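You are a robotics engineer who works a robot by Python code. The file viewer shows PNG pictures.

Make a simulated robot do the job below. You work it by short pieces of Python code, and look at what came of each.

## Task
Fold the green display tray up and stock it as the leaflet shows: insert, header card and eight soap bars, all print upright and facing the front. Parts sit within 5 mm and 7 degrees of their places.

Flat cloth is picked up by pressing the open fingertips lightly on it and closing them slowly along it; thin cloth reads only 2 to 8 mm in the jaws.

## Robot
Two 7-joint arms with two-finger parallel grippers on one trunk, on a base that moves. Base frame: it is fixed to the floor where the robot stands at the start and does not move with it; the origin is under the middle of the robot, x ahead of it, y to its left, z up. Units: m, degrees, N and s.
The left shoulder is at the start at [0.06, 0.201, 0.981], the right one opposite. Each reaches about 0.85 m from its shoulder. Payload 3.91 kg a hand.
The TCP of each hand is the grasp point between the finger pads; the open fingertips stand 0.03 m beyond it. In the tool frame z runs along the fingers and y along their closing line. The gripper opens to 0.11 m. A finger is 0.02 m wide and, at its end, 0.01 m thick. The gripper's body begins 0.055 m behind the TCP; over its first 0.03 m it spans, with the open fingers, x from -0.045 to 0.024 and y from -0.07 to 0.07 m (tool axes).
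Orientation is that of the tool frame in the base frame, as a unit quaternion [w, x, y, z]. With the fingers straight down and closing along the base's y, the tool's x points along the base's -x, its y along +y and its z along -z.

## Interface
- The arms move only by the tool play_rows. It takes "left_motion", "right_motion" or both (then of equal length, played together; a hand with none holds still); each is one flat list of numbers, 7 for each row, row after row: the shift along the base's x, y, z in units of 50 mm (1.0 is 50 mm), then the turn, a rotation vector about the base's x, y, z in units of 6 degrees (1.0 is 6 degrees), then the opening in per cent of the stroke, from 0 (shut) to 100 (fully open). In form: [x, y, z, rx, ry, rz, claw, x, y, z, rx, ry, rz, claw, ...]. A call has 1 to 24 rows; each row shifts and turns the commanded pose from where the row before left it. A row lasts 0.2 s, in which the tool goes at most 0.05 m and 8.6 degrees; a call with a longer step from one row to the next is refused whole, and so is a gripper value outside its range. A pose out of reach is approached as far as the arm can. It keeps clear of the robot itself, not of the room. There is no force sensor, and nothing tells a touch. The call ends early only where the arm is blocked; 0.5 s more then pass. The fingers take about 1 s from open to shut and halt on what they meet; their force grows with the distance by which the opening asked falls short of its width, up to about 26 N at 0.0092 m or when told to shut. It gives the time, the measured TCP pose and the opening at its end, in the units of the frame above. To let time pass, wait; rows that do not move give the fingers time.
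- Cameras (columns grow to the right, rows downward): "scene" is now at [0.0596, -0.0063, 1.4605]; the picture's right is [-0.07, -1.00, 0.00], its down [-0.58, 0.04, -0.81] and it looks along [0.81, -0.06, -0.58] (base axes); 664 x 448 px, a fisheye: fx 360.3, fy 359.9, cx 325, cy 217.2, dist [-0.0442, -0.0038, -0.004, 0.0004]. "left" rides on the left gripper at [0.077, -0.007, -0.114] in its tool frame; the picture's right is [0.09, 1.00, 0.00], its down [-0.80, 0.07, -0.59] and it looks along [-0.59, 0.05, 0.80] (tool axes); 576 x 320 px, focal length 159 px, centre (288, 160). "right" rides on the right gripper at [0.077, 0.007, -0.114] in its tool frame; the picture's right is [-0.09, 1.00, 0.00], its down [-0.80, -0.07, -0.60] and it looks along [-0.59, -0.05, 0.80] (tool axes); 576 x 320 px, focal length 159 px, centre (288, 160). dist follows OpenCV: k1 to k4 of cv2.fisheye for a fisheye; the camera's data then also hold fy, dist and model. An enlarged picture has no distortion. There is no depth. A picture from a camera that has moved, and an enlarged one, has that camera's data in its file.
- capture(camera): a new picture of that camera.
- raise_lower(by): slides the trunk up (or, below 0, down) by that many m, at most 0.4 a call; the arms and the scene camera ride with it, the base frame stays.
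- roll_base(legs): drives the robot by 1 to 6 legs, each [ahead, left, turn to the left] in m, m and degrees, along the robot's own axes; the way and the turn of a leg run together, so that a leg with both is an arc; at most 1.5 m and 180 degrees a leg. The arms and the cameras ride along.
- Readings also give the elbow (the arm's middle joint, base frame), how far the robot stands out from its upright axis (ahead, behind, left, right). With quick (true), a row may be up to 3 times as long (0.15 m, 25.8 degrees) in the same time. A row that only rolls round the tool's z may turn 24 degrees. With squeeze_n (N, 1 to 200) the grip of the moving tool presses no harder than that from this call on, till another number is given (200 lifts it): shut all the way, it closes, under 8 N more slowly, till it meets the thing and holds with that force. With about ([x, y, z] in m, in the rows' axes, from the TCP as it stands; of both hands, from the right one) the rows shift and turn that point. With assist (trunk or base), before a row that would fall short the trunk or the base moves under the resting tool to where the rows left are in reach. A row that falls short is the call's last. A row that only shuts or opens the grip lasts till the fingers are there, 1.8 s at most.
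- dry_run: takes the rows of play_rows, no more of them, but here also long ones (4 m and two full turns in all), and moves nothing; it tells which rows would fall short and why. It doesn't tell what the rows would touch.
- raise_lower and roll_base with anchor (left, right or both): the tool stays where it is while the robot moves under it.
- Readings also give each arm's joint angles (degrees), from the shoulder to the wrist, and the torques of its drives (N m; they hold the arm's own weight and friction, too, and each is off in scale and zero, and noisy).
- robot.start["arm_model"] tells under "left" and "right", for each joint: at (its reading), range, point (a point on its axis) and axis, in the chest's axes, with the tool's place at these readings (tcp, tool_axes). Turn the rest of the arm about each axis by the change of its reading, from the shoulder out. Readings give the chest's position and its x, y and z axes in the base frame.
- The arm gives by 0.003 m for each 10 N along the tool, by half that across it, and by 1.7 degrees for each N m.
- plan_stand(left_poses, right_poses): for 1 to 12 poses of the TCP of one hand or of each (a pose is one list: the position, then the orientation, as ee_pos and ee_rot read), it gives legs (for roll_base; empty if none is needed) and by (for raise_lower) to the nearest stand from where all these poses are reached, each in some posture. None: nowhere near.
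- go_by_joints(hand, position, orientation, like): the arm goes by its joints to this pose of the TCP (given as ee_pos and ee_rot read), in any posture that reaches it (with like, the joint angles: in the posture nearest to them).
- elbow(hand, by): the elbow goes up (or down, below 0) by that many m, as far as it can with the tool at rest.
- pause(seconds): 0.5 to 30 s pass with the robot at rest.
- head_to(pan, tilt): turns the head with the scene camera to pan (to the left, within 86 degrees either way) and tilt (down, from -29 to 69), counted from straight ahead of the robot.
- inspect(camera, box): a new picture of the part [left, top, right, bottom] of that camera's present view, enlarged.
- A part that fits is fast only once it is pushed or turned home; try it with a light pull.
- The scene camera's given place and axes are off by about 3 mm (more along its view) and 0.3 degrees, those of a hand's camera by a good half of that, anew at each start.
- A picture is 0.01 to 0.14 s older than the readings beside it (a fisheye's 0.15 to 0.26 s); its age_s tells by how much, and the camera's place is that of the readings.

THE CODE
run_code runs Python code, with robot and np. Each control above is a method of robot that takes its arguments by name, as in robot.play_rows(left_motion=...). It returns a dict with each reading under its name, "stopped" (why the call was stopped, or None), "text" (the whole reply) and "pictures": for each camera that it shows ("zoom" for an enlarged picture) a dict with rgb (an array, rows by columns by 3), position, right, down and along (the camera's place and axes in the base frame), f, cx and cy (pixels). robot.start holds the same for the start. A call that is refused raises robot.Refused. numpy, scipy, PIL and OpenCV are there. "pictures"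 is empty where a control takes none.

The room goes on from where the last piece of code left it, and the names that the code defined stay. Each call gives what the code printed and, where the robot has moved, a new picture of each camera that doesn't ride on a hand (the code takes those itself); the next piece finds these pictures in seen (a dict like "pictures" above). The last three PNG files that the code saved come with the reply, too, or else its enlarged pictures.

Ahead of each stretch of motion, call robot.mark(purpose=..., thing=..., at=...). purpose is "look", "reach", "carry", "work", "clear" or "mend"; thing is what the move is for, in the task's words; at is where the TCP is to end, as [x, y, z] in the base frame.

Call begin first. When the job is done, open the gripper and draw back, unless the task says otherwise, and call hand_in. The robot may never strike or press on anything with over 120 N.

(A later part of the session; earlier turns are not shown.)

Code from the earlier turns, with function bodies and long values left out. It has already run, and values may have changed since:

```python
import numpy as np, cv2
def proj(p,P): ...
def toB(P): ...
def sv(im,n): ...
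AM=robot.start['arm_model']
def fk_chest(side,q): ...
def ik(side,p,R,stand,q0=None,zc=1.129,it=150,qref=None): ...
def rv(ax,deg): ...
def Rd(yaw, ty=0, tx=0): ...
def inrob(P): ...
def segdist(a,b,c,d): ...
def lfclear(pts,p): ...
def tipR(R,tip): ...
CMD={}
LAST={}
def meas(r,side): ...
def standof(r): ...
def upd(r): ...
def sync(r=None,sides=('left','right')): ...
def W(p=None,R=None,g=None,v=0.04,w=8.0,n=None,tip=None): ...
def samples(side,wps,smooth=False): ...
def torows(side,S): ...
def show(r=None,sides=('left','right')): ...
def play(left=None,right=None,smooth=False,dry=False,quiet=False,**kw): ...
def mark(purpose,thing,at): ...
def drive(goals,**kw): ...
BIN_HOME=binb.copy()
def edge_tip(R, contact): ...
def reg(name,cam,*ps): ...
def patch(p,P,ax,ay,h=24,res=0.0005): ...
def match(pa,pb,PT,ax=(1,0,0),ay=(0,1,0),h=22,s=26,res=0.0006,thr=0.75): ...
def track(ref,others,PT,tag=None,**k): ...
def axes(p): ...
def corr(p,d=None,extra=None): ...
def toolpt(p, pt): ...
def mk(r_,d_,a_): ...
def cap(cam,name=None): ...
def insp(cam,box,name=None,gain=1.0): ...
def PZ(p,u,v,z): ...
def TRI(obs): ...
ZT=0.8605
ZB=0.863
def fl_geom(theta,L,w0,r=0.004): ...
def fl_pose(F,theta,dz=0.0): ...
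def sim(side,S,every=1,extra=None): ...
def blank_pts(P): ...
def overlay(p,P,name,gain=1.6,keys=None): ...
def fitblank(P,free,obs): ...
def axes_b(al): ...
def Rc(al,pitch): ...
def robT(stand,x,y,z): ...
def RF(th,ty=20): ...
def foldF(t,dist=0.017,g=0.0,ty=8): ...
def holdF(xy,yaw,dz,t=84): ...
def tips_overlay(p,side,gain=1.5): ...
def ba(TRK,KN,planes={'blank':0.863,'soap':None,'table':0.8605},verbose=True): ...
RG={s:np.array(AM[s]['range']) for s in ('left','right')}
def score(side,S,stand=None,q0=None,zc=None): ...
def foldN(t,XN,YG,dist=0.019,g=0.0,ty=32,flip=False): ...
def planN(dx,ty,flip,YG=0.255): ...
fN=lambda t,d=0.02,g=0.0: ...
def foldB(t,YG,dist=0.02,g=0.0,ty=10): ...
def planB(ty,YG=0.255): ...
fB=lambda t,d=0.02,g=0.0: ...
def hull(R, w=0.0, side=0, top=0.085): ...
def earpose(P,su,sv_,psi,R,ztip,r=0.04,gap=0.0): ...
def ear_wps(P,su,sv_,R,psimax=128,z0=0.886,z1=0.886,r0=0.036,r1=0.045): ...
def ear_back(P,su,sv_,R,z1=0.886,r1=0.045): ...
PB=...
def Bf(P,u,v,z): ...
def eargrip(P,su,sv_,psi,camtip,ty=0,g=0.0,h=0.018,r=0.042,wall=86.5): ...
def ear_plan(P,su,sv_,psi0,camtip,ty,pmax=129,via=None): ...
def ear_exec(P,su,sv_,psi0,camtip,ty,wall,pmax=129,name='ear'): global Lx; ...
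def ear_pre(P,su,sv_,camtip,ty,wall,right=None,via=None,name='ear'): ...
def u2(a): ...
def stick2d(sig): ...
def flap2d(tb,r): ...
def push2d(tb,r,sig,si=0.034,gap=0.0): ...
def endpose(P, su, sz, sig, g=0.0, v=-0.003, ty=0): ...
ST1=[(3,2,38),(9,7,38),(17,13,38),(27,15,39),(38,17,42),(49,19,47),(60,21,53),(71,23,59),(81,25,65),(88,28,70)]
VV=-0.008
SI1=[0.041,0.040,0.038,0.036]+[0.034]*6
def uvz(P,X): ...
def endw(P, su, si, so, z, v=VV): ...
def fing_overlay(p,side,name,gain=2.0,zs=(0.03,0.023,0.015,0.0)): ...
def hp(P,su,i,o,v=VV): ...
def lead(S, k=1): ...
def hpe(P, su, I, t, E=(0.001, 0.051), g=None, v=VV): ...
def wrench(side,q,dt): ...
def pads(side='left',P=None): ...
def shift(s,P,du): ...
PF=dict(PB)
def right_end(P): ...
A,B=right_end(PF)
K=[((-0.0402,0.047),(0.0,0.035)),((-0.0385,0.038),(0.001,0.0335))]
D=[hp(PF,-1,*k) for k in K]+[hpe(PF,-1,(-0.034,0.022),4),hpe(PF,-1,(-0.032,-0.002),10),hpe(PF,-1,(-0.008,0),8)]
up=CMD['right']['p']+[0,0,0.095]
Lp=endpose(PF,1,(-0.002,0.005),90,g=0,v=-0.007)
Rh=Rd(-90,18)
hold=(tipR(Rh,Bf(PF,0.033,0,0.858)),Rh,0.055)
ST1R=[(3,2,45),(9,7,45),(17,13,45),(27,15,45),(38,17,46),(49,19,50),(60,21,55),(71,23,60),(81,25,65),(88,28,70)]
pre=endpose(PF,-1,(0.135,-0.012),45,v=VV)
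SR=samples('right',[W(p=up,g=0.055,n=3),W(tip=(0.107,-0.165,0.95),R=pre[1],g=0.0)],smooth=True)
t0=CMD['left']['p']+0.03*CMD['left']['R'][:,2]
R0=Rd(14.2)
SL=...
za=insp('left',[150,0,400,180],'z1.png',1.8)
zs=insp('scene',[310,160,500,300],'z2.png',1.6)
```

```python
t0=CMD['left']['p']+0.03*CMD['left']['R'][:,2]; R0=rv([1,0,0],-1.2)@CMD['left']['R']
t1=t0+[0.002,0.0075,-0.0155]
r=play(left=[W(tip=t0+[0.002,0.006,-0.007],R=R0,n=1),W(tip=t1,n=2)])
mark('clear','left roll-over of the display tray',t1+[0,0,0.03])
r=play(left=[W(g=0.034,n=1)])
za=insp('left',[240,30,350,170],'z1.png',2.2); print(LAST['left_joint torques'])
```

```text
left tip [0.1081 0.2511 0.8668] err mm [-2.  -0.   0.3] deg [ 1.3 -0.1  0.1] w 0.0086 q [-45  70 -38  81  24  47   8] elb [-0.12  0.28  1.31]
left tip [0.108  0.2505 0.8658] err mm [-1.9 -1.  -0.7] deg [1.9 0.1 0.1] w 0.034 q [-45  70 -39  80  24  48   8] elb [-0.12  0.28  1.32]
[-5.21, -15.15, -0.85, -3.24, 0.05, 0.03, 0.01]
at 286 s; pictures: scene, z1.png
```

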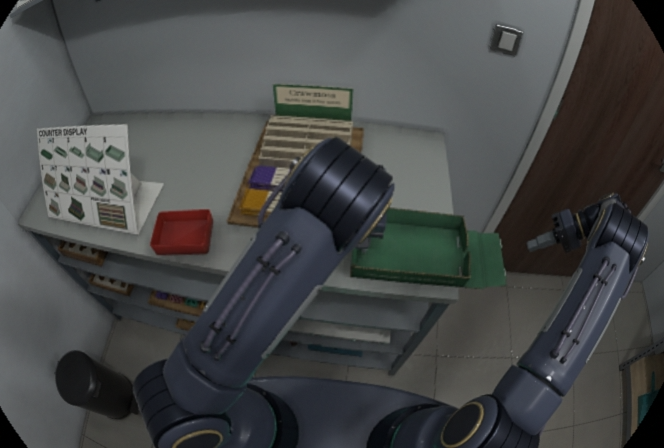

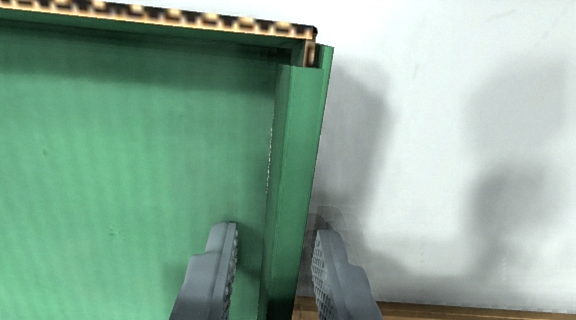

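```python
CMD['left']['p']=CMD['left']['p']+[-0.0019,-0.0005,0]; CMD['left']['R']=rv([1,0,0],1.8)@CMD['left']['R']
zs=insp('scene',[420,200,520,300],'z2.png',1.8)
zr=insp('right',[230,10,420,160],'z3.png',2.2)
```

```text
at 286 s; pictures: z2.png, z3.png
```

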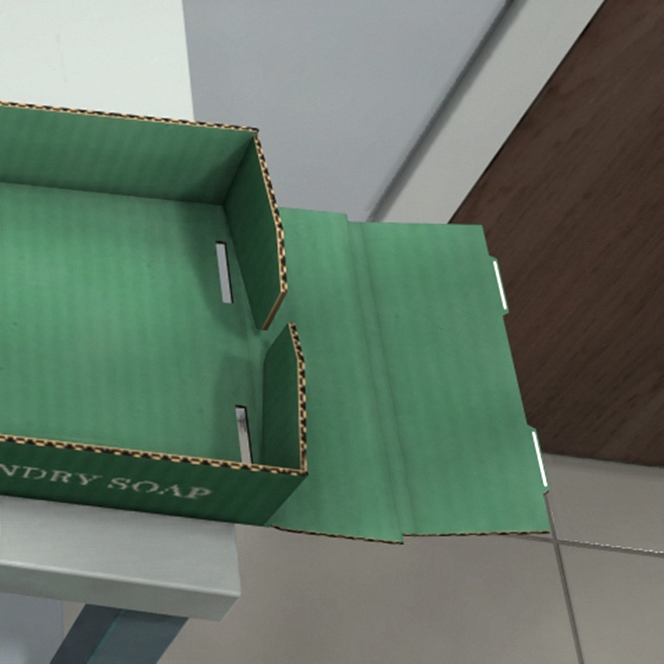

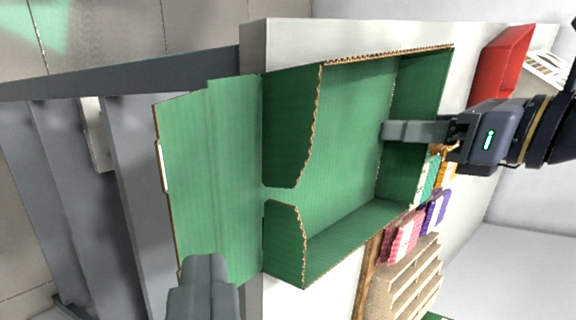

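```python
for nm,o in dict(nearR=[(zs,304,471),(zr,322,65)],farR=[(zs,256,131),(zr,304,288)],flapN=[(zs,548,531),(zr,155,104)],outN=[(zs,402,541),(zr,209,79)],crease=[(zs,273,524),(zr,262,75)],earN=[(zs,292,325),(zr,294,188)],earF=[(zs,283,291),(zr,297,206)],tab=[(zs,546,487),(zr,158,146)]).items():
    X,e=TRI(o); print(nm,np.round(X,4),uvz(PF,X),np.round(e,4))
for uv in [(216,242),(226,242),(222,303),(232,303),(236,406),(246,406)]: print('slot',uvz(PF,PZ(zs,*uv,ZB)),uvz(PF,PZ(zs,*uv,ZB-0.003)))
for uv in [(5,2),(316,28),(333,47)]: print('L',uvz(PF,PZ(za,*uv,ZB+0.0515)))
```

```text
nearR [ 0.0334 -0.0141  0.9115] [-0.1331 -0.0816  0.0485] [0.0006 0.0006]
farR [ 0.2047 -0.0136  0.9123] [-0.1326  0.0897  0.0493] [0.0004 0.0004]
flapN [ 0.0411 -0.1253  0.8737] [-0.2443 -0.0739  0.0107] [0.0008 0.0008]
outN [ 0.0339 -0.0701  0.8628] [-0.1891 -0.0811 -0.0002] [0.0005 0.0005]
crease [ 0.0349 -0.0171  0.8642] [-0.1361 -0.0801  0.0012] [0.0016 0.0016]
earN [ 0.1105 -0.0224  0.9004] [-0.1414 -0.0045  0.0374] [0.0007 0.0007]
earF [ 0.1256 -0.0196  0.9027] [-0.1386  0.0106  0.0397] [0.0003 0.0003]
tab [ 0.0617 -0.1285  0.8741] [-0.2475 -0.0533  0.0111] [0.001 0.001]
slot [-0.127   0.0619  0.    ] [-0.1281  0.0642 -0.003 ]
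slot [-0.1316  0.0626  0.    ] [-0.1327  0.0648 -0.003 ]
slot [-0.1264  0.0279  0.    ] [-0.1275  0.03   -0.003 ]
slot [-0.1309  0.0285 -0.    ] [-0.1321  0.0306 -0.003 ]
slot [-0.1272 -0.0258  0.    ] [-0.1283 -0.0239 -0.003 ]
slot [-0.1316 -0.0252  0.    ] [-0.1327 -0.0233 -0.003 ]
L [ 0.0687 -0.0858  0.0515]
L [ 0.1325 -0.0872  0.0515]
L [ 0.1367 -0.0842  0.0515]
at 286 s; pictures: none, as the robot has not moved
```

```python
PF.update(x=0.116,y=0.119,al=-0.5)
def right_end(P):
    su=-1
    A=[endpose(P,su,push2d(*s,si=si),s[2],v=VV) for s,si in zip(ST1R,SI1)]
    def op(r,w,sig=70,si=0.036):
        I=push2d(90.5,r,sig,si=si); return hp(P,su,I,I+w*u2(sig-90))
    B=[op(40,0.016,si=0.034),op(52,0.036,si=0.034),op(62,0.056,si=0.034),op(72,0.056,si=0.033),op(82,0.056,si=0.032)]
    return A,B
A,B=right_end(PF)
for s in A+B: print(uvz(PF,s[0]+0.03*s[1][:,2]),round(s[2],3))
Rh=Rd(-89.5,18); th=edge_tip(Rh,Bf(PF,0.030,0,0.8565))
t0=CMD['left']['p']+0.03*CMD['left']['R'][:,2]
SL=samples('left',[W(tip=t0+[0,0,0.068],g=0.04,n=3),W(tip=th+[0,0.015,0.075],R=Rh,g=0.055),W(tip=th+[0,0,0.015],n=2),W(tip=th,n=2)],smooth=True)
e1=endpose(PF,-1,(0.137,0.010),45,v=VV); e2=endpose(PF,-1,(0.115,-0.004),45,v=VV)
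SR=samples('right',[W(p=e1[0],R=e1[1],n=len(SL)-5),W(p=e2[0],n=3),W(p=A[0][0],n=2)])
mark('reach','right end wall of the display tray',A[0][0])
r=play(left=SL,right=SR)
zr=insp('right',[200,10,400,180],'z3.png',2.0)
```

```text
[-0.2369 -0.008  -0.0172] 0.0
[-0.2371 -0.008   0.0017] 0.0
[-0.2321 -0.008   0.0232] 0.0
[-0.2226 -0.008   0.0422] 0.0
[-0.2097 -0.008   0.0588] 0.0
[-0.1953 -0.008   0.0733] 0.0
[-0.1782 -0.008   0.0844] 0.0
[-0.1591 -0.008   0.0915] 0.0
[-0.1407 -0.008   0.0943] 0.0
[-0.1267 -0.008   0.0937] 0.0
[-0.1214 -0.008   0.0865] 0.016
[-0.1236 -0.008   0.0774] 0.036
[-0.1282 -0.008   0.068 ] 0.056
[-0.1259 -0.008   0.0617] 0.056
[-0.1249 -0.008   0.0569] 0.056
left tip [0.1169 0.1402 0.8658] err mm [1.1 0.7 6.2] deg [ 0.   0.  -0.2] w 0.0542 q [-29  68  -7  74   8  39 -70] elb [-0.07  0.35  1.3 ]
right tip [ 0.1081 -0.1207  0.8424] err mm [-2.  -2.8 -3.3] deg [-0.1  0.1 -0.2] w 0.0 q [ 27  66 -26  55  42  84 -55] elb [-0.07 -0.13  1.21]
at 290 s; pictures: scene, z3.png
```

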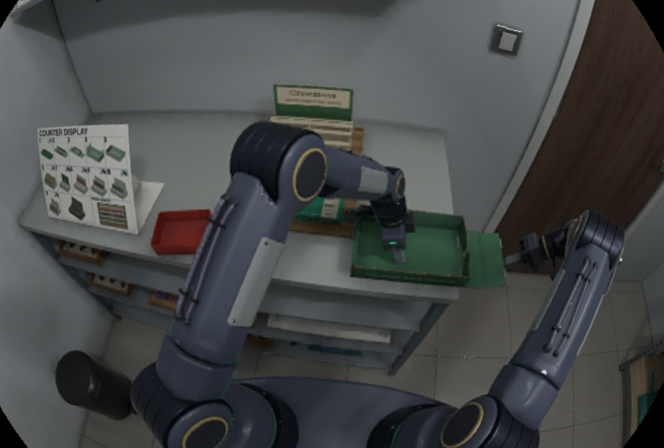

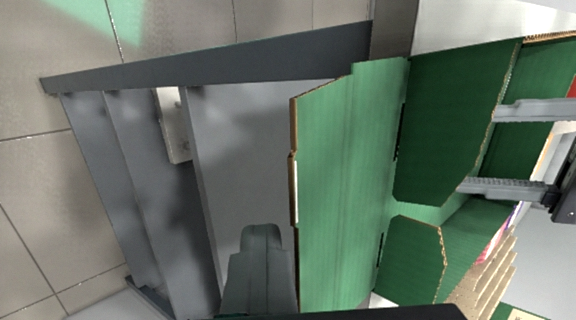

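```python
CMD['right']['p']=CMD['right']['p']+[-0.001,-0.0018,-0.0018]
S=A[1:]+lead(B[:4])
print([round(s[2],3) for s in S])
mark('work','right end wall and roll-over of the display tray',S[-1][0])
r=play(right=S); pads('right',PF); show(LAST,['left'])
zr=insp('right',[190,20,360,190],'z3.png',2.0)
zs=insp('scene',[410,195,510,295],'z2.png',1.8)
```

```text
[0.0, 0.0, 0.0, 0.0, 0.0, 0.0, 0.0, 0.0, 0.0, 0.036, 0.056, 0.056, 0.056]
right tip [ 0.1077 -0.0063  0.9266] err mm [-1.3  0.4  1.8] deg [0.4 0.  0.3] w 0.0563 q [ -8  47 -36  86  31  58 -37] elb [-0.1   0.    1.36]
-y pad [-0.1516 -0.0092  0.0538] +y pad [-0.0989 -0.0095  0.0734]
left tip [0.117  0.1402 0.8658] err mm [1.3 0.8 6.2] deg [-0.1  0.1 -0.2] w 0.0542 q [-29  68  -7  73   8  39 -70] elb [-0.07  0.35  1.3 ]
at 293 s; pictures: scene, z3.png, z2.png
```

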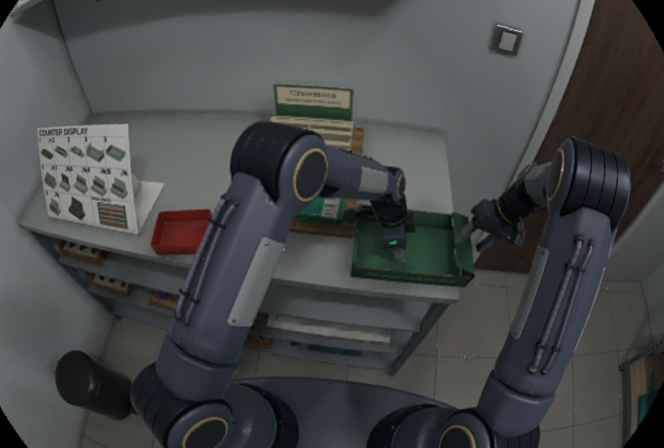

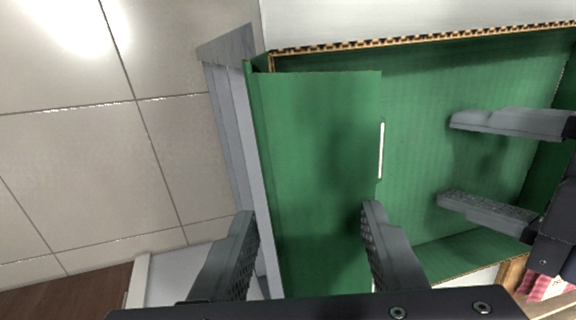

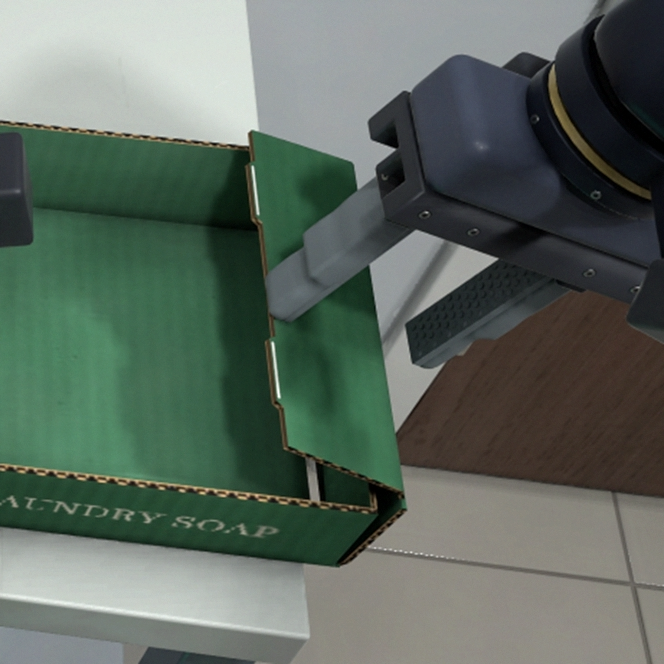

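```python
for nm,o in dict(corner=[(zs,287,449),(zr,381,71)],h1=[(zs,402,494),(zr,254,73)],outer=[(zs,407,504),(zr,243,60)],wallend=[(zs,373,509),(zr,270,54)],wh=[(zs,279,400),(zr,383,124)]).items():
    X,e=TRI(o); print(nm,uvz(PF,X),np.round(e,4))
z4=insp('right',[235,115,335,175]); fing_overlay(z4,'right','z3.png')
```

```text
corner [-0.0927 -0.0766  0.073 ] [0.0006 0.0006]
h1 [-0.1414 -0.0799  0.0542] [0.0001 0.0001]
outer [-0.144  -0.0839  0.0526] [0.0009 0.0009]
wallend [-0.1319 -0.0852  0.0489] [0.0004 0.0004]
wh [-0.0914 -0.0563  0.0747] [0.0004 0.0004]
at 293 s; pictures: z3.png
```

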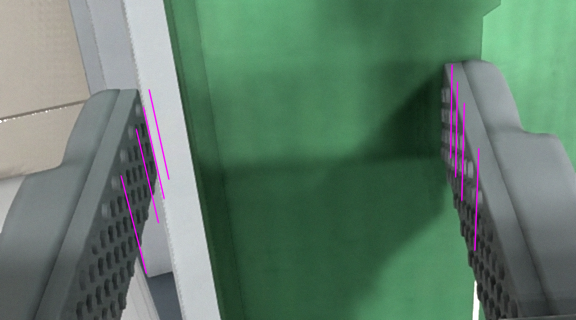

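```python
K=[((-0.0355,0.070),(0.0148,0.0455)),((-0.036,0.068),(0.008,0.042)),((-0.0375,0.066),(0.001,0.040)),((-0.0385,0.056),(-0.0007,0.038)),((-0.0402,0.046),(-0.0007,0.035)),((-0.0400,0.038),(0.0003,0.0335))]
S=[hp(PF,-1,*k) for k in K]; S=[(s[0],s[1],g) for s,g in zip(S,[0.056,0.0465,0.041,0.041,0.041,0.041])]
r=play(right=S); pads('right',PF); show(LAST,['left'])
zr=insp('right',[190,20,360,190],'z3.png',2.0)
zs=insp('scene',[410,195,510,295],'z2.png',1.8)
```

```text
Traceback (most recent call last):
  File "code143", line 3, in <module>
    r=play(right=S); pads('right',PF); show(LAST,['left'])
  File "code15", line 51, in play
    r=robot.play_rows(**{s+'_motion':sum(torows(s,S[s][a:b]),[]) for s in S},**kw); upd(r)
Refused: row 5 steps farther than a row can; nothing moved
at 293 s; pictures: scene
```

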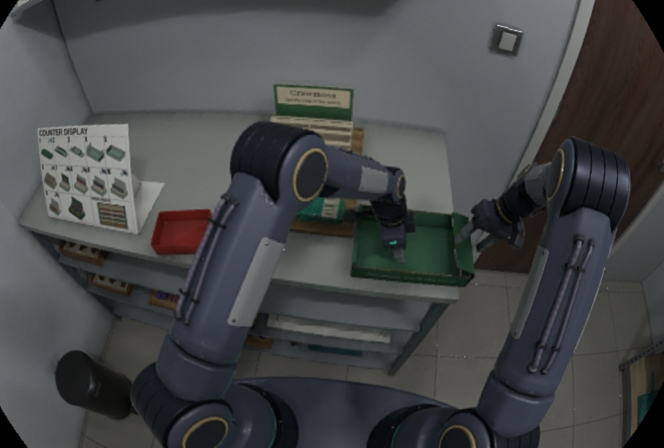

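```python
K=[((-0.0355,0.070),(0.0148,0.0455)),((-0.036,0.068),(0.008,0.042)),((-0.0375,0.065),(0.001,0.040)),((-0.0380,0.058),(-0.0007,0.038)),((-0.0390,0.051),(-0.0007,0.0365)),((-0.0400,0.044),(-0.0005,0.035)),((-0.0400,0.0375),(0.0003,0.0335))]
S=[hp(PF,-1,*k) for k in K]; S=[(s[0],s[1],g) for s,g in zip(S,[0.056,0.0465,0.041,0.041,0.041,0.041,0.041])]
r=play(right=S); pads('right',PF); show(LAST,['left'])
zr=insp('right',[190,20,360,190],'z3.png',2.0)
zs=insp('scene',[410,195,510,295],'z2.png',1.8)
```

```text
right tip [0.109  0.0027 0.8998] err mm [-0.1 -2.   1.3] deg [-0.1 -0.2 -0.3] w 0.0424 q [-20  52 -43  90  25  46 -27] elb [-0.1   0.06  1.36]
-y pad [-0.1373 -0.0081  0.0348] +y pad [-0.0951 -0.0079  0.0389]
left tip [0.117  0.1402 0.8658] err mm [1.3 0.8 6.2] deg [-0.1  0.1 -0.2] w 0.0542 q [-29  68  -7  73   8  39 -70] elb [-0.07  0.35  1.3 ]
at 295 s; pictures: scene, z3.png, z2.png
```

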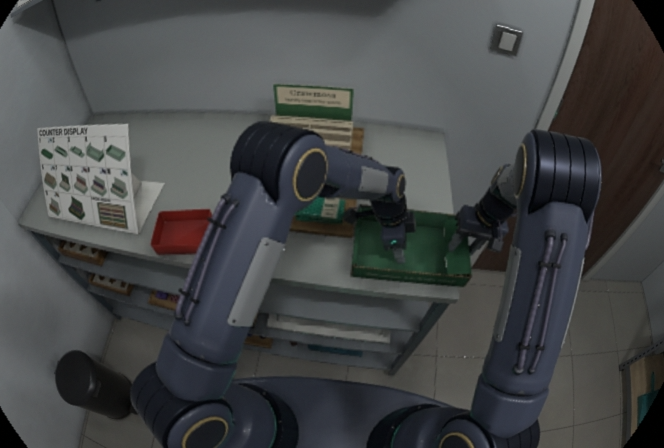

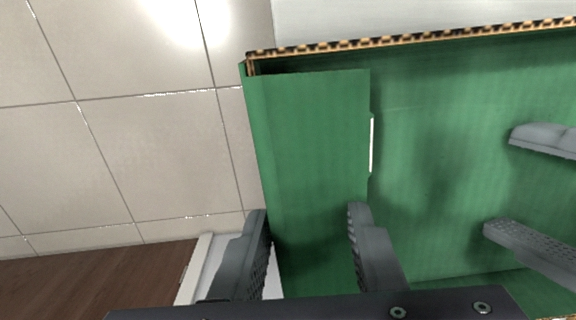

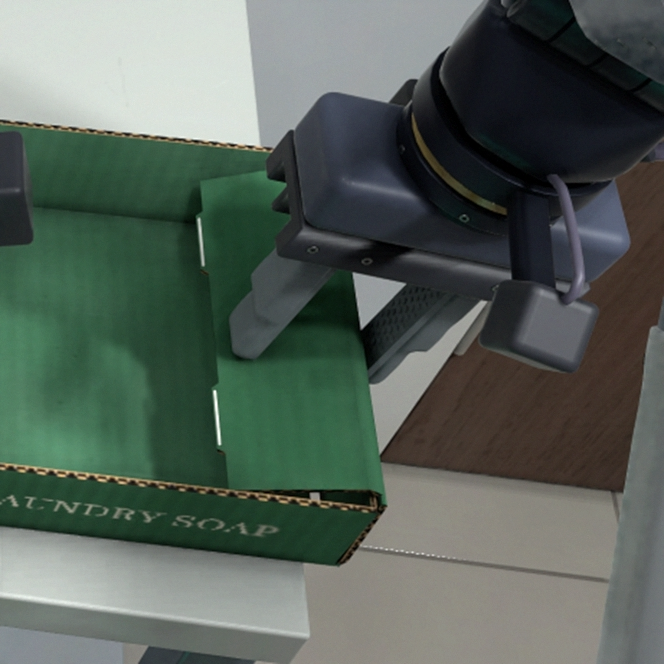

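```python
def hpw(P,su,z,t,w,E=(0.001,0.051)):
    b=u2(t); s=E[0]-(w-(E[1]-z)*b[1])/b[0]; return hpe(P,su,(s,z),t,E=E,g=w)
S=[hpw(PF,-1,z,t,0.041,E=(0.0,0.051)) for z,t in [(0.029,0),(0.021,4.5),(0.012,8),(0.004,10),(-0.001,10)]]
r=play(right=S); pads('right',PF); show(LAST,['left'])
zr=insp('right',[225,30,335,170],'z3.png',2.6)
zs=insp('scene',[410,195,510,295],'z2.png',1.8)
```

```text
right tip [ 0.1085 -0.0035  0.8673] err mm [-0.7 -0.8  1.8] deg [ 0.2 -0.2 -0.2] w 0.0425 q [-29  62 -50  92  20  39 -16] elb [-0.09  0.13  1.33]
-y pad [-0.1434 -0.0087  0.008 ] +y pad [-0.1015 -0.0085  0.0007]
left tip [0.117  0.1402 0.8658] err mm [1.3 0.8 6.2] deg [-0.1  0.1 -0.2] w 0.0542 q [-29  68  -7  73   8  39 -70] elb [-0.07  0.35  1.3 ]
at 296 s; pictures: scene, z3.png, z2.png
```

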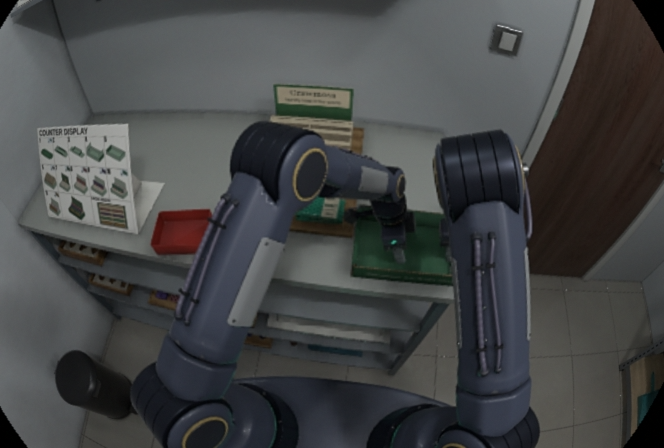

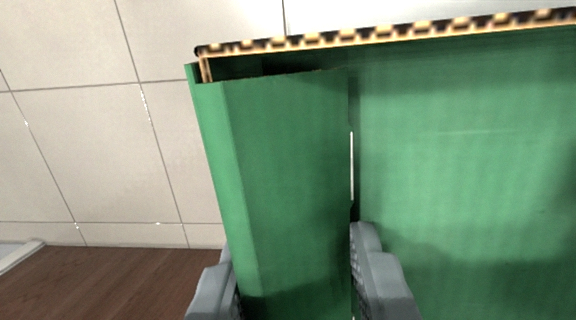

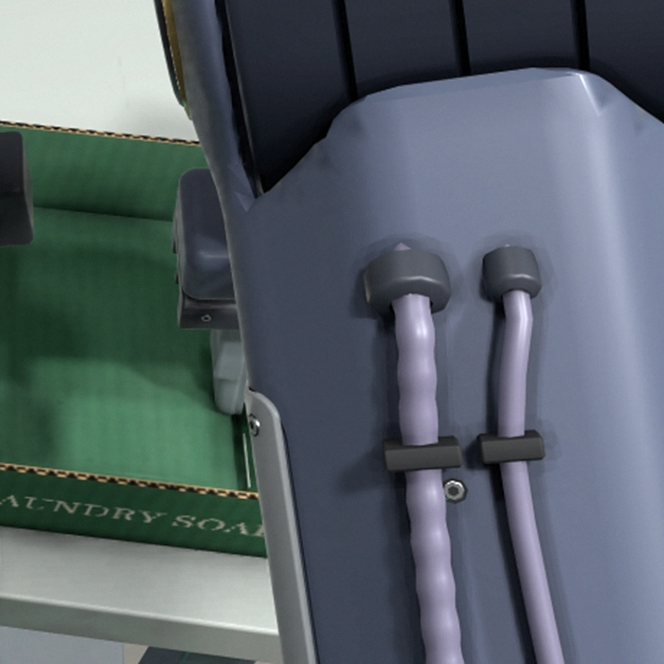

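```python
E0=(0.0,0.051)
S=[hpe(PF,-1,(-0.028,-0.001),10,E=E0,g=0.032),hpe(PF,-1,(-0.022,-0.001),10,E=E0,g=0.022),hpe(PF,-1,(-0.016,-0.0005),9,E=E0,g=0.010),hpe(PF,-1,(-0.011,0.0),8,E=E0,g=0.0),hpe(PF,-1,(-0.008,0.0),7,E=E0,g=0.0),shift(hpe(PF,-1,(-0.008,0.0),6,E=E0,g=0.0),PF,-0.001)]
r=play(right=S); pads('right',PF); show(LAST,['left'])
zr=insp('right',[225,30,335,170],'z3.png',2.6)
z2=insp('right',[255,60,315,130],'z2.png',3.0)
```

```text
right tip [ 0.109  -0.0142  0.8669] err mm [-0.2 -0.4  3.3] deg [ 1.7 -0.1 -0.2] w 0.0111 q [-23  59 -47  91  23  40 -22] elb [-0.08  0.09  1.33]
-y pad [-0.1387 -0.0082  0.0043] +y pad [-0.1276 -0.0082  0.0035]
left tip [0.1173 0.1405 0.8658] err mm [1.5 1.1 6.2] deg [-0.1 -0.  -0.2] w 0.0543 q [-29  68  -7  73   8  39 -70] elb [-0.07  0.35  1.3 ]
at 298 s; pictures: scene, z3.png, z2.png
```

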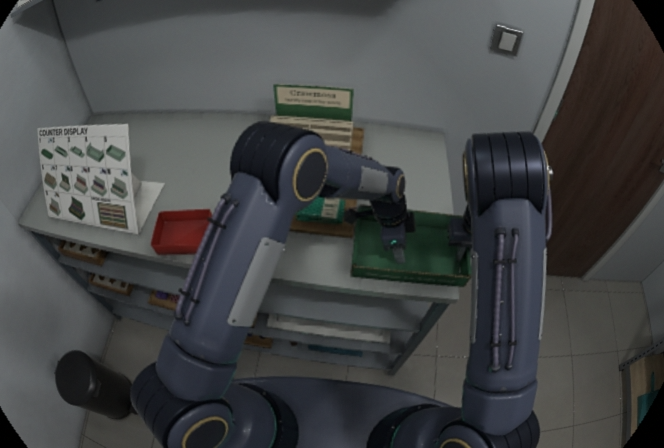

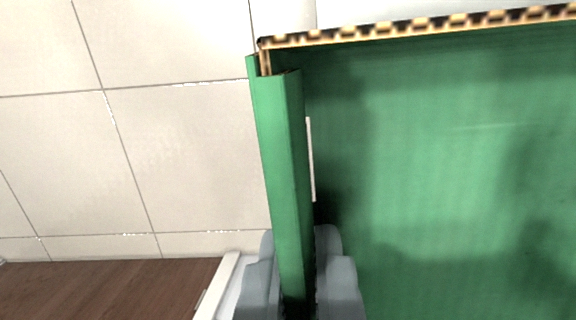

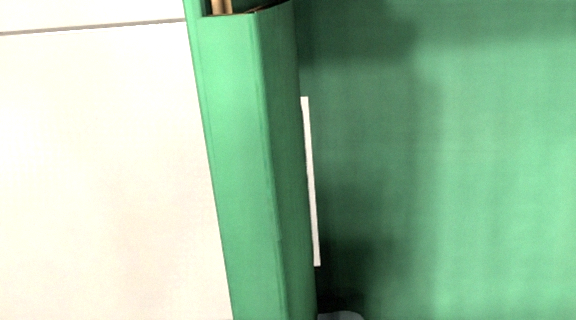

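```python
tR=CMD['right']['p']+0.03*CMD['right']['R'][:,2]; tL=CMD['left']['p']+0.03*CMD['left']['R'][:,2]
mark('clear','display tray',(0.10,-0.10,1.04))
r=play(right=[W(tip=tR+[0,0.001,0.005],R=Rd(0.5),g=0.034,n=2),W(n=1)],quiet=True)
zr=insp('right',[225,30,335,170],'z3.png',2.6)
SR=samples('right',[W(tip=tR+[0,0.001,0.075],n=3),W(tip=(0.10,-0.10,1.03),R=Rd(45,0,0)@rv([0,0,1],0),g=0.034,n=9)],smooth=True)
SL=samples('left',[W(tip=tL+[0,0,0.09],n=3),W(tip=(0.20,0.53,1.02),R=Rd(-90,15),g=0.055,n=11)],smooth=True)
print(score('left',SL),score('right',SR))
mark('reach','insert',SL[-1][0])
r=play(left=SL,right=SR)
pl=cap('left','l.png')
zs=insp('scene',[340,190,490,300],'z2.png',1.8)
```

```text
{'err': np.float64(0.0), 'margin': array([ 98,  52, 135,  53, 156,  39,  69]), 'step': 5, 'qend': array([   4,   48,  -12,   55,    4,   76, -103]), 'elbmin': array([-0.11,  0.35,  1.31]), 'elbmax': array([-0.08,  0.55,  1.36])} {'err': np.float64(0.0), 'margin': array([104,  63,  98,  62, 141,  52, 105]), 'step': 5, 'qend': array([-16,  36, -43,  82,   5,  63, -67]), 'elbmin': array([-0.16,  0.  ,  1.35]), 'elbmax': array([-0.09,  0.08,  1.41])}
left tip [0.2001 0.5324 1.0203] err mm [0.2 2.5 0.3] deg [-0.2  0.2 -0.2] w 0.0545 q [   4   48  -13   55    4   77 -104] elb [-0.1   0.55  1.34]
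right tip [ 0.0999 -0.1     1.0291] err mm [-0.1 -0.  -0.9] deg [0.  0.  0.2] w 0.0342 q [-16  35 -43  83   5  62 -67] elb [-0.16  0.    1.41]
at 303 s; pictures: scene, z3.png, l.png, z2.png
```

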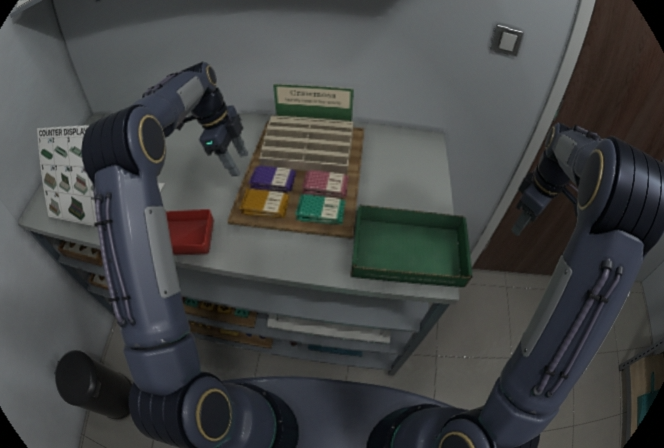

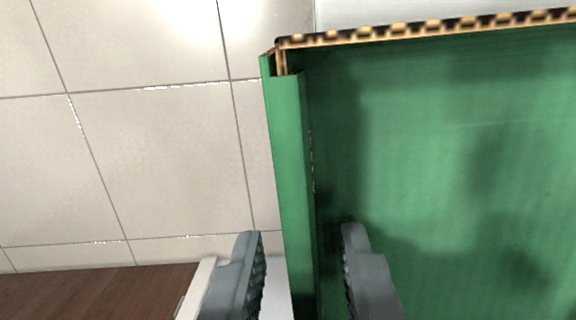

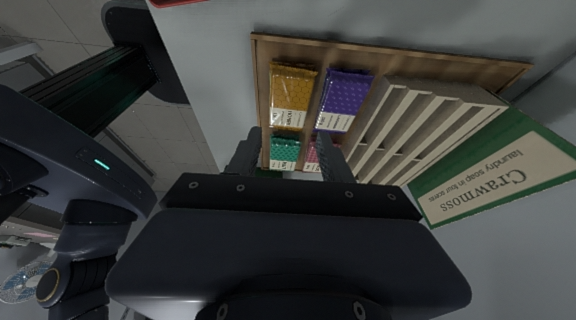

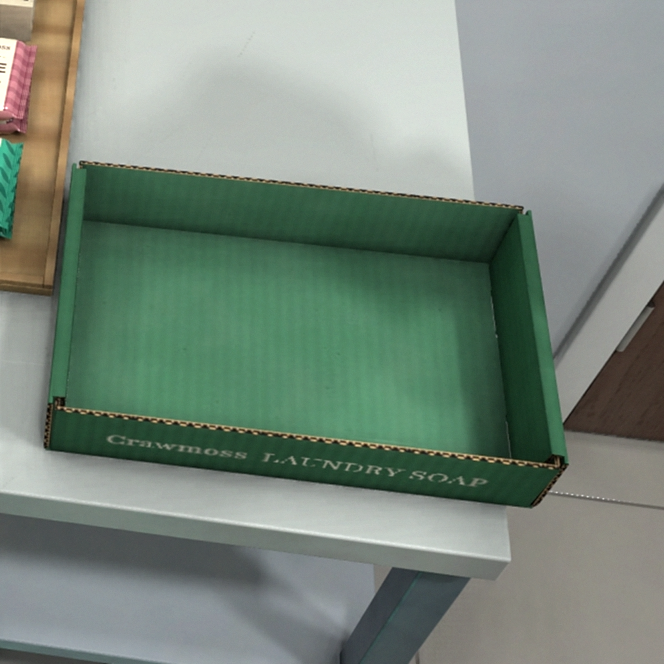

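```python
ztray=zs
zi=insp('scene',[255,75,370,190],'z1.png',1.5)
zl=insp('left',[330,50,576,240],'z2.png',2.0)
zl2=insp('left',[335,60,515,190],'z3.png',2.0)
```

```text
at 303 s; pictures: z1.png, z2.png, z3.png
```

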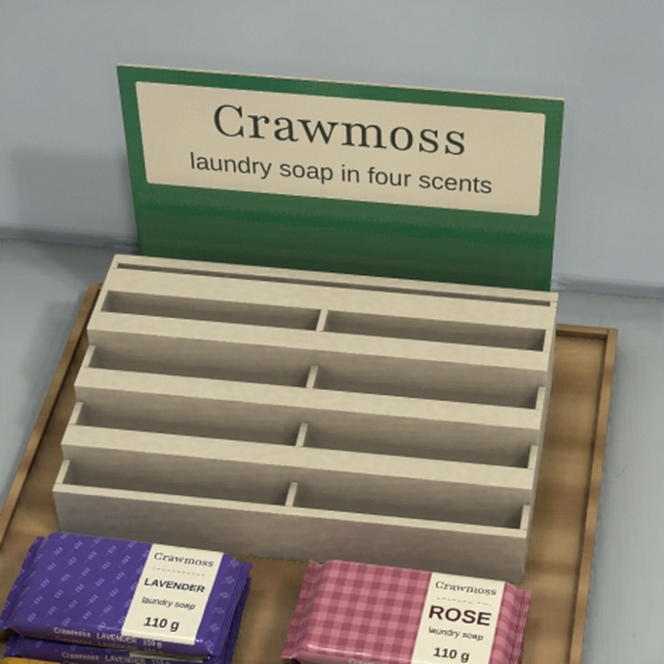

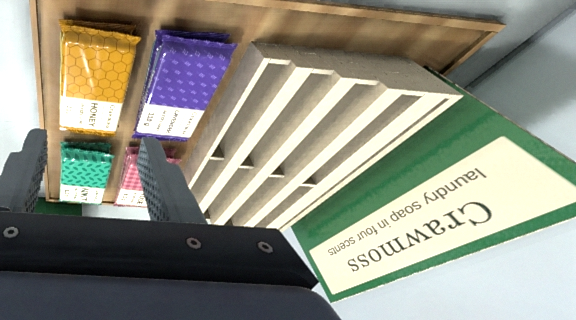

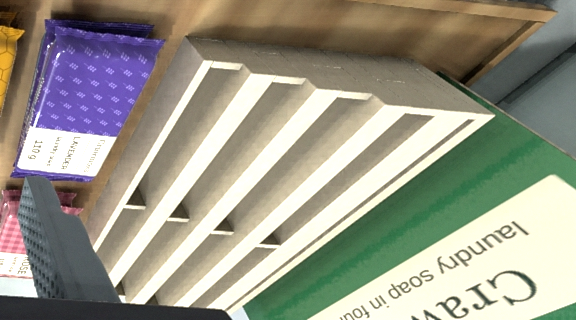

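```python
obs=dict(FLtop=[(zi,53,489),(zl2,203,61)],FLbot=[(zi,59,531),(zl2,186,36)],s1end=[(zi,64,461),(zl2,242,64)],s2=[(zi,61,443),(zl2,252,73)],s2end=[(zi,77,403),(zl2,299,77)],s3=[(zi,74,386),(zl2,311,88)],s3end=[(zi,90,346),(zl2,368,93)],s4=[(zi,87,329),(zl2,384,104)],BL=[(zi,115,254),(zl2,494,115)],slotL=[(zi,118,265),(zl2,472,120)],p4f=[(zi,98,314),(zl2,404,114)],p4b=[(zi,107,290),(zl2,433,116)],div1=[(zi,292,484),(zl2,144,207)],div2=[(zi,303,424),(zl2,188,219)],div3=[(zi,314,366),(zl2,233,232)],div4=[(zi,324,310),(zl2,280,246)],hTR=[(zi,565,98),(zl,331,301)],labBL=[(zi,146,183),(zl,502,136)],labBR=[(zi,539,215),(zl,308,250)],labTR=[(zi,546,113),(zl,333,294)])
M={}
for nm,o in obs.items():
    X,e=TRI(o); M[nm]=X; print(nm,np.round(X,4),np.round(e,4))
for nm,uv,z in [('FRtop',(527,531),M['FLtop'][2]),('BR',(558,293),M['BL'][2]),('slotR',(550,302),M['BL'][2]),('s2R',(533,486),M['s2'][2]),('s4R',(549,369),M['s4'][2]),('hTL',(117,65),M['hTR'][2])]:
    print(nm,np.round(PZ(zi,*uv,z),4))
print('hBL',np.round(PZ(zl2,438,73,0.866),4))
```

```text
FLtop [0.3478 0.5432 0.9011] [0.0008 0.0008]
FLbot [0.3475 0.5445 0.8709] [0.0009 0.0009]
s1end [0.3722 0.5434 0.8996] [0.0001 0.0001]
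s2 [0.3732 0.5437 0.911 ] [0.0003 0.0003]
s2end [0.4041 0.5431 0.9105] [0.0017 0.0017]
s3 [0.4046 0.5431 0.9222] [0.0013 0.0013]
s3end [0.4399 0.543  0.921 ] [0.0011 0.0011]
s4 [0.4409 0.5433 0.9324] [0.0005 0.0005]
BL [0.5071 0.5432 0.9329] [0.0006 0.0006]
slotL [0.4977 0.5393 0.9331] [0.0002 0.0002]
p4f [0.4537 0.5399 0.9342] [0.0005 0.0005]
p4b [0.4734 0.5397 0.9338] [0.0007 0.0007]
div1 [0.3704 0.4199 0.9004] [0.0002 0.0002]
div2 [0.4057 0.4197 0.9107] [0.0005 0.0005]
div3 [0.4407 0.4192 0.9213] [0.0006 0.0006]
div4 [0.4752 0.419  0.9324] [0.0001 0.0001]
hTR [0.5397 0.299  1.0291] [0.0015 0.0015]
labBL [0.5333 0.528  0.9627] [0.0003 0.0003]
labBR [0.5346 0.3084 0.961 ] [0.0013 0.0013]
labTR [0.5374 0.3084 1.0222] [0.0005 0.0005]
FRtop [0.3519 0.2939 0.9011]
BR [0.5073 0.2938 0.9329]
slotR [0.4988 0.2974 0.9329]
s2R [0.3751 0.2936 0.911 ]
s4R [0.443  0.2928 0.9324]
hTL [0.5407 0.5382 1.0291]
hBL [0.5341 0.5358 0.866 ]
at 303 s; pictures: none, as the robot has not moved
```

```python
print(RG['left'].tolist()); print(np.round(AM['left']['point'],3).tolist(), standof(LAST))
def path_L(tilt=6):
    Rb=Rd(-79); Ri=Rd(-90); Rh=Rd(-90,0,-tilt)
    wps=[W(tip=(0.135,0.70,0.96),R=Rb),W(tip=(0.135,0.70,0.885)),W(tip=(0.135,0.70,0.92)),W(tip=(0.4185,0.728,0.92)),W(tip=(0.4185,0.728,0.885)),W(tip=(0.4185,0.728,0.96)),
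         W(tip=(0.448,0.435,0.98),R=Ri),W(tip=(0.448,0.435,0.912)),W(tip=(0.448,0.435,0.985)),W(tip=(0.136,0.135,0.985)),W(tip=(0.136,0.135,0.905)),W(tip=(0.136,0.135,1.0)),
         W(tip=(0.535,0.4185,1.05),R=Rh),W(tip=(0.539,0.4185,1.012)),W(tip=(0.535,0.4185,1.06)),W(tip=(0.35,0.40,1.10),R=Ri),W(tip=(0.187,0.119,1.10)),W(tip=(0.187,0.119,1.02))]
    return samples('left',wps)
print(np.round(Rd(-90,0,-6),2))
for st in [(-0.31,0.33,-45),(-0.31,0.40,-45),(-0.305,0.36,-60),(-0.305,0.44,-60),(-0.295,0.44,-75)]:
    for tilt in (6,12):
        print(st,tilt,score('left',path_L(tilt),st))
```

```text
[[-129.0, 129.0], [-84.0, 118.0], [-147.0, 147.0], [2.0, 152.0], [-164.0, 164.0], [-115.0, 115.0], [-172.0, 172.0]]
[[0.059, 0.146, -0.151], [0.059, 0.201, 0.0], [0.08, 0.226, 0.096], [0.132, 0.283, 0.32], [0.222, 0.241, 0.317], [0.415, 0.153, 0.309], [0.415, 0.153, 0.239]] (array([-0.4043,  0.2495,  0.1079]), np.float64(1.1297))
[[-0.    0.99  0.1 ]
 [ 1.    0.    0.  ]
 [ 0.    0.1  -0.99]]
(-0.31, 0.33, -45) 6 {'err': np.float64(0.055), 'margin': array([ 67,  52,  91,   2, 134,  14,  22]), 'step': 54, 'qend': array([-37,  41, -48,  90,  11,  59, -53]), 'elbmin': array([-0.06,  0.24,  1.2 ]), 'elbmax': array([0.21, 0.55, 1.44])}
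(-0.31, 0.33, -45) 12 {'err': np.float64(0.0), 'margin': array([ 67,  60,  92,  24, 134,  34,  22]), 'step': 54, 'qend': array([-36,  41, -47,  90,  10,  59, -53]), 'elbmin': array([-0.06,  0.24,  1.21]), 'elbmax': array([0.18, 0.55, 1.44])}
(-0.31, 0.4, -45) 6 {'err': np.float64(0.084), 'margin': array([ 78,  49,  97,   2, 138,  12,  35]), 'step': 60, 'qend': array([-35,  49, -43,  77,  12,  65, -47]), 'elbmin': array([-0.05,  0.28,  1.18]), 'elbmax': array([0.21, 0.58, 1.45])}
(-0.31, 0.4, -45) 12 {'err': np.float64(0.0), 'margin': array([ 78,  60,  97,  20, 138,  33,  35]), 'step': 60, 'qend': array([-34,  49, -42,  77,  12,  65, -47]), 'elbmin': array([-0.05,  0.28,  1.25]), 'elbmax': array([0.18, 0.58, 1.45])}
(-0.305, 0.36, -60) 6 {'err': np.float64(0.0), 'margin': array([ 53,  61,  65,  24, 115,  27,   2]), 'step': 56, 'qend': array([-38,  41, -70,  98,  23,  59, -63]), 'elbmin': array([-0.09,  0.2 ,  1.21]), 'elbmax': array([0.21, 0.51, 1.45])}
(-0.305, 0.36, -60) 12 {'err': np.float64(0.0), 'margin': array([ 53,  61,  66,  37, 115,  34,   2]), 'step': 56, 'qend': array([-38,  40, -69,  98,  22,  58, -63]), 'elbmin': array([-0.09,  0.2 ,  1.21]), 'elbmax': array([0.21, 0.51, 1.45])}
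(-0.305, 0.44, -60) 6 {'err': np.float64(0.0), 'margin': array([ 67,  61,  73,  21, 118,  26,  10]), 'step': 63, 'qend': array([-35,  50, -64,  83,  27,  65, -57]), 'elbmin': array([-0.08,  0.24,  1.25]), 'elbmax': array([0.21, 0.57, 1.45])}
(-0.305, 0.44, -60) 12 {'err': np.float64(0.0), 'margin': array([ 67,  61,  73,  30, 118,  38,  10]), 'step': 63, 'qend': array([-34,  50, -64,  83,  26,  65, -56]), 'elbmin': array([-0.08,  0.24,  1.25]), 'elbmax': array([0.21, 0.57, 1.45])}
(-0.295, 0.44, -75) 6 {'err': np.float64(0.0), 'margin': array([  2,  31,  11,  34, 104,  29,  54]), 'step': 64, 'qend': array([-120,  -31, -122,   96,  -49,   72,   -3]), 'elbmin': array([-0.03,  0.38,  1.25]), 'elbmax': array([0.22, 0.66, 1.45])}
(-0.295, 0.44, -75) 12 {'err': np.float64(0.0), 'margin': array([  2,  31,  11,  35, 104,  33,  54]), 'step': 64, 'qend': array([-120,  -31, -122,   96,  -49,   72,   -3]), 'elbmin': array([-0.03,  0.38,  1.25]), 'elbmax': array([0.2 , 0.66, 1.45])}
at 303 s; pictures: none, as the robot has not moved
```

```python
zbn=insp('scene',[140,190,230,270],'z1.png',1.8)
zt1=insp('scene',[345,200,410,285],'z2.png',1.8); zt2=insp('scene',[420,205,480,290],'z3.png',1.8)
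print(BIN_HOME); print(score('left',path_L(10),(-0.312,0.38,-52)))
```

```text
[0.4185 0.7283]
{'err': np.float64(0.0), 'margin': array([ 67,  63,  85,  24, 127,  32,  18]), 'step': 58, 'qend': array([-35,  44, -53,  87,  16,  61, -54]), 'elbmin': array([-0.07,  0.24,  1.23]), 'elbmax': array([0.2 , 0.54, 1.45])}
at 303 s; pictures: z1.png, z2.png, z3.png
```

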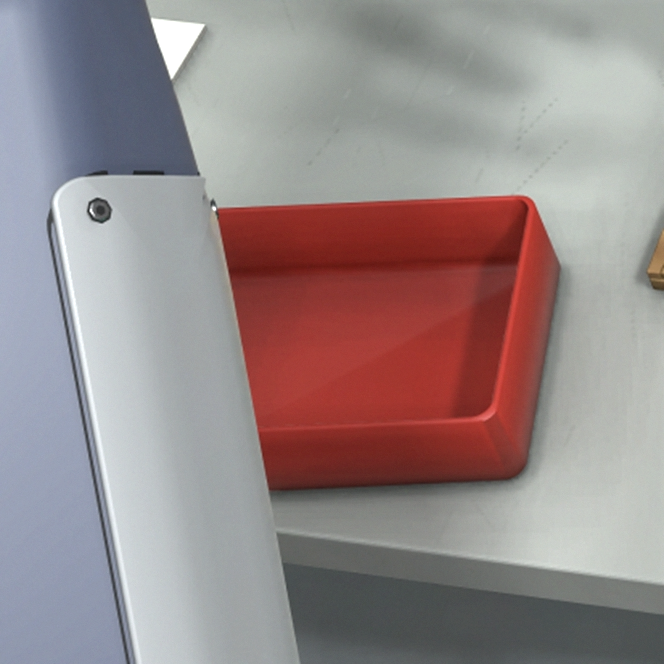

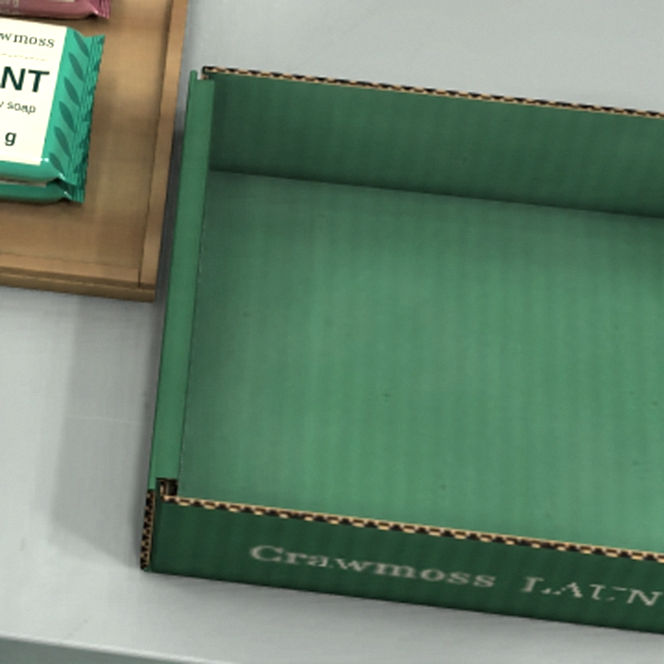

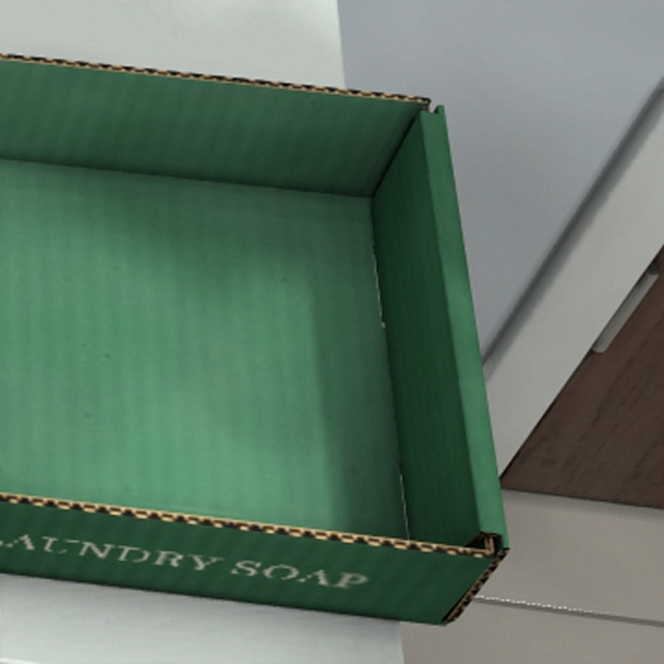

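```python
for z in (0.9115,0.9145):
    print('z',z)
    for nm,p_,uv in [('farL in',zt1,(213,74)),('far mid',zt1,(660,118)),('farR in',zt2,(420,104)),('nearL in',zt1,(178,496)),('near mid',zt1,(660,552)),('nearR in',zt2,(482,547)),('Lspine far',zt1,(212,80)),('Lspine near',zt1,(177,479)),('Rspine far',zt2,(419,112)),('Rspine near',zt2,(479,531))]:
        print('  ',nm,np.round(PZ(p_,*uv,z)[:2],4))
for z in (0.860,0.863):
    for nm,p_,uv in [('floor farL',zt1,(210,170)),('floor farR',zt2,(372,198)),('floor R near',zt2,(408,535)),('bot FL',zt1,(144,570)),('bot FR',zt2,(444,622))]:
        print(z,nm,np.round(PZ(p_,*uv,z)[:2],4))
for uv in [(528,198),(220,211),(490,420),(262,430)]: print('bin',np.round(PZ(zbn,*uv,0.903),4))
```

```text
z 0.9115
   farL in [0.2031 0.2475]
   far mid [0.2047 0.0927]
   farR in [ 0.2044 -0.0113]
   nearL in [0.0326 0.2454]
   near mid [0.0334 0.0983]
   nearR in [ 0.0342 -0.0115]
   Lspine far [0.2003 0.2477]
   Lspine near [0.0386 0.2463]
   Rspine far [ 0.2008 -0.0106]
   Rspine near [ 0.0396 -0.0112]
z 0.9145
   farL in [0.2006 0.2476]
   far mid [0.2022 0.0934]
   farR in [ 0.2018 -0.0101]
   nearL in [0.0309 0.2455]
   near mid [0.0317 0.0991]
   nearR in [ 0.0324 -0.0103]
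   Lspine far [0.1978 0.2477]
   Lspine near [0.0368 0.2463]
   Rspine far [ 0.1983 -0.0094]
   Rspine near [ 0.0378 -0.01  ]
0.86 floor farL [0.2003 0.2443]
0.86 floor farR [ 0.2014 -0.0104]
0.86 floor R near [ 0.0653 -0.0089]
0.86 bot FL [0.0335 0.253 ]
0.86 bot FR [ 0.0354 -0.017 ]
0.863 floor farL [0.198  0.2443]
0.863 floor farR [ 0.1991 -0.0093]
0.863 floor R near [ 0.0636 -0.0078]
0.863 bot FL [0.0319 0.2531]
0.863 bot FR [ 0.0337 -0.0158]
bin [0.1471 0.6238 0.903 ]
bin [0.1235 0.7444 0.903 ]
bin [0.0423 0.6016 0.903 ]
bin [0.0263 0.6843 0.903 ]
at 303 s; pictures: none, as the robot has not moved
```

```python
mark('reach','red bin, then insert',CMD['left']['p'])
r=drive([(-0.312,0.38,-52)],anchor='left'); show(r); print(r['text'][:200])
r=robot.head_to(pan=55,tilt=55); upd(r)
```

```text
stopped None stand (array([ -0.3141,   0.3794, -51.1493]), np.float64(1.1292))
left tip [0.1969 0.5384 1.0197] err mm [0. 0. 0.] deg [0. 0. 0.] w 0.0545 q [  39    0  -33  111   10   56 -117] elb [-0.03  0.53  1.45]
right tip [-0.2711 -0.2336  1.0286] err mm [0. 0. 0.] deg [0. 0. 0.] w 0.0342 q [-16  35 -43  83   5  62 -67] elb [-0.36  0.03  1.41]
time_s: 310.2
left_ee_pos: [0.8686, -0.0315, 1.0487]
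left_ee_rot: [0.031, 0.957, 0.26, -0.128]
left_grip_width: 0.0545
left_joint angles: [38.7, -0.3, -33.4, 111.4, 9.5, 55.7, -116.6]
left_joint torqu
at 312 s; pictures: scene
```

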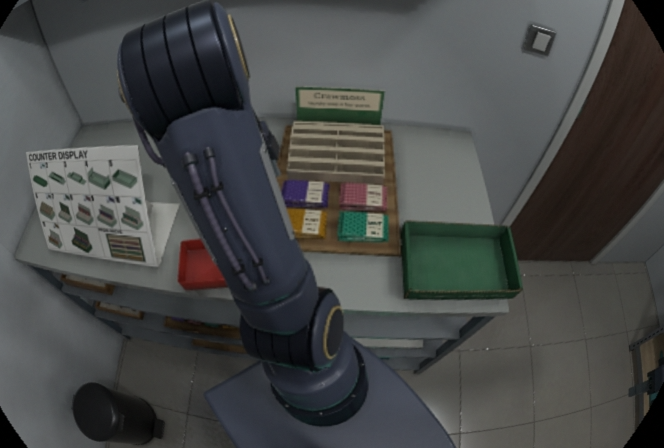

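```python
def dots(p,pts,name,gain=1.5):
    im=np.ascontiguousarray(np.clip(p['rgb']*float(gain),0,255).astype(np.uint8))
    for X in pts:
        uv=proj(corr(p),toB(np.array(X,float))); cv2.drawMarker(im,tuple(np.round(uv).astype(int)),(255,0,255),cv2.MARKER_CROSS,7,1)
    sv(im,name)
zi2=insp('scene',[275,80,400,190]); dots(zi2,list(M.values())+[(0.3519,0.2939,0.9011),(0.5073,0.2938,0.9329),(0.5407,0.5382,1.0291)],'z1.png')
zt=insp('scene',[390,205,530,310]); dots(zt,[(0.2031,0.2475,.9115),(0.2044,-0.0113,.9115),(0.0326,0.2454,.9115),(0.0342,-0.0115,.9115)],'z2.png')
Rb=Rd(-79)
S=samples('left',[W(tip=(0.133,0.695,0.95),R=Rb,g=0.04),W(tip=(0.133,0.695,0.885),v=0.025),W(tip=(0.133,0.695,0.905)),W(tip=(0.4185,0.7283,0.905)),W(tip=(0.4185,0.7283,0.885))])
sim('left',S,3); play(left=S,dry=True)
```

```text
0 [  41    0  -36  113    8   53 -118] 0.0 elb [-0.03  0.53  1.45] wr [0.18 0.62 1.24] lf 0.235
3 [  50    6  -43  115   11   43 -129] 0.0 elb [0.   0.53 1.44] wr [0.15 0.68 1.2 ] lf 0.165
6 [  60   17  -40  116   25   33 -143] 0.0 elb [0.06 0.54 1.4 ] wr [0.13 0.7  1.14] lf 0.136
9 [  58   21  -40  109   25   36 -140] 0.0 elb [0.08 0.54 1.39] wr [0.17 0.7  1.14] lf 0.133
12 [  56   32  -39   88   26   48 -129] 0.0 elb [0.13 0.53 1.35] wr [0.28 0.71 1.14] lf 0.135
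15 [  60   46  -38   58   27   64 -120] 0.0 elb [0.17 0.54 1.28] wr [0.38 0.72 1.14] lf 0.195
17 [  64   54  -37   44   29   69 -116] 0.0 elb [0.19 0.55 1.23] wr [0.42 0.73 1.12] lf 0.208
18 rows: every row is in reach
at 312 s; pictures: scene, z1.png, z2.png
```

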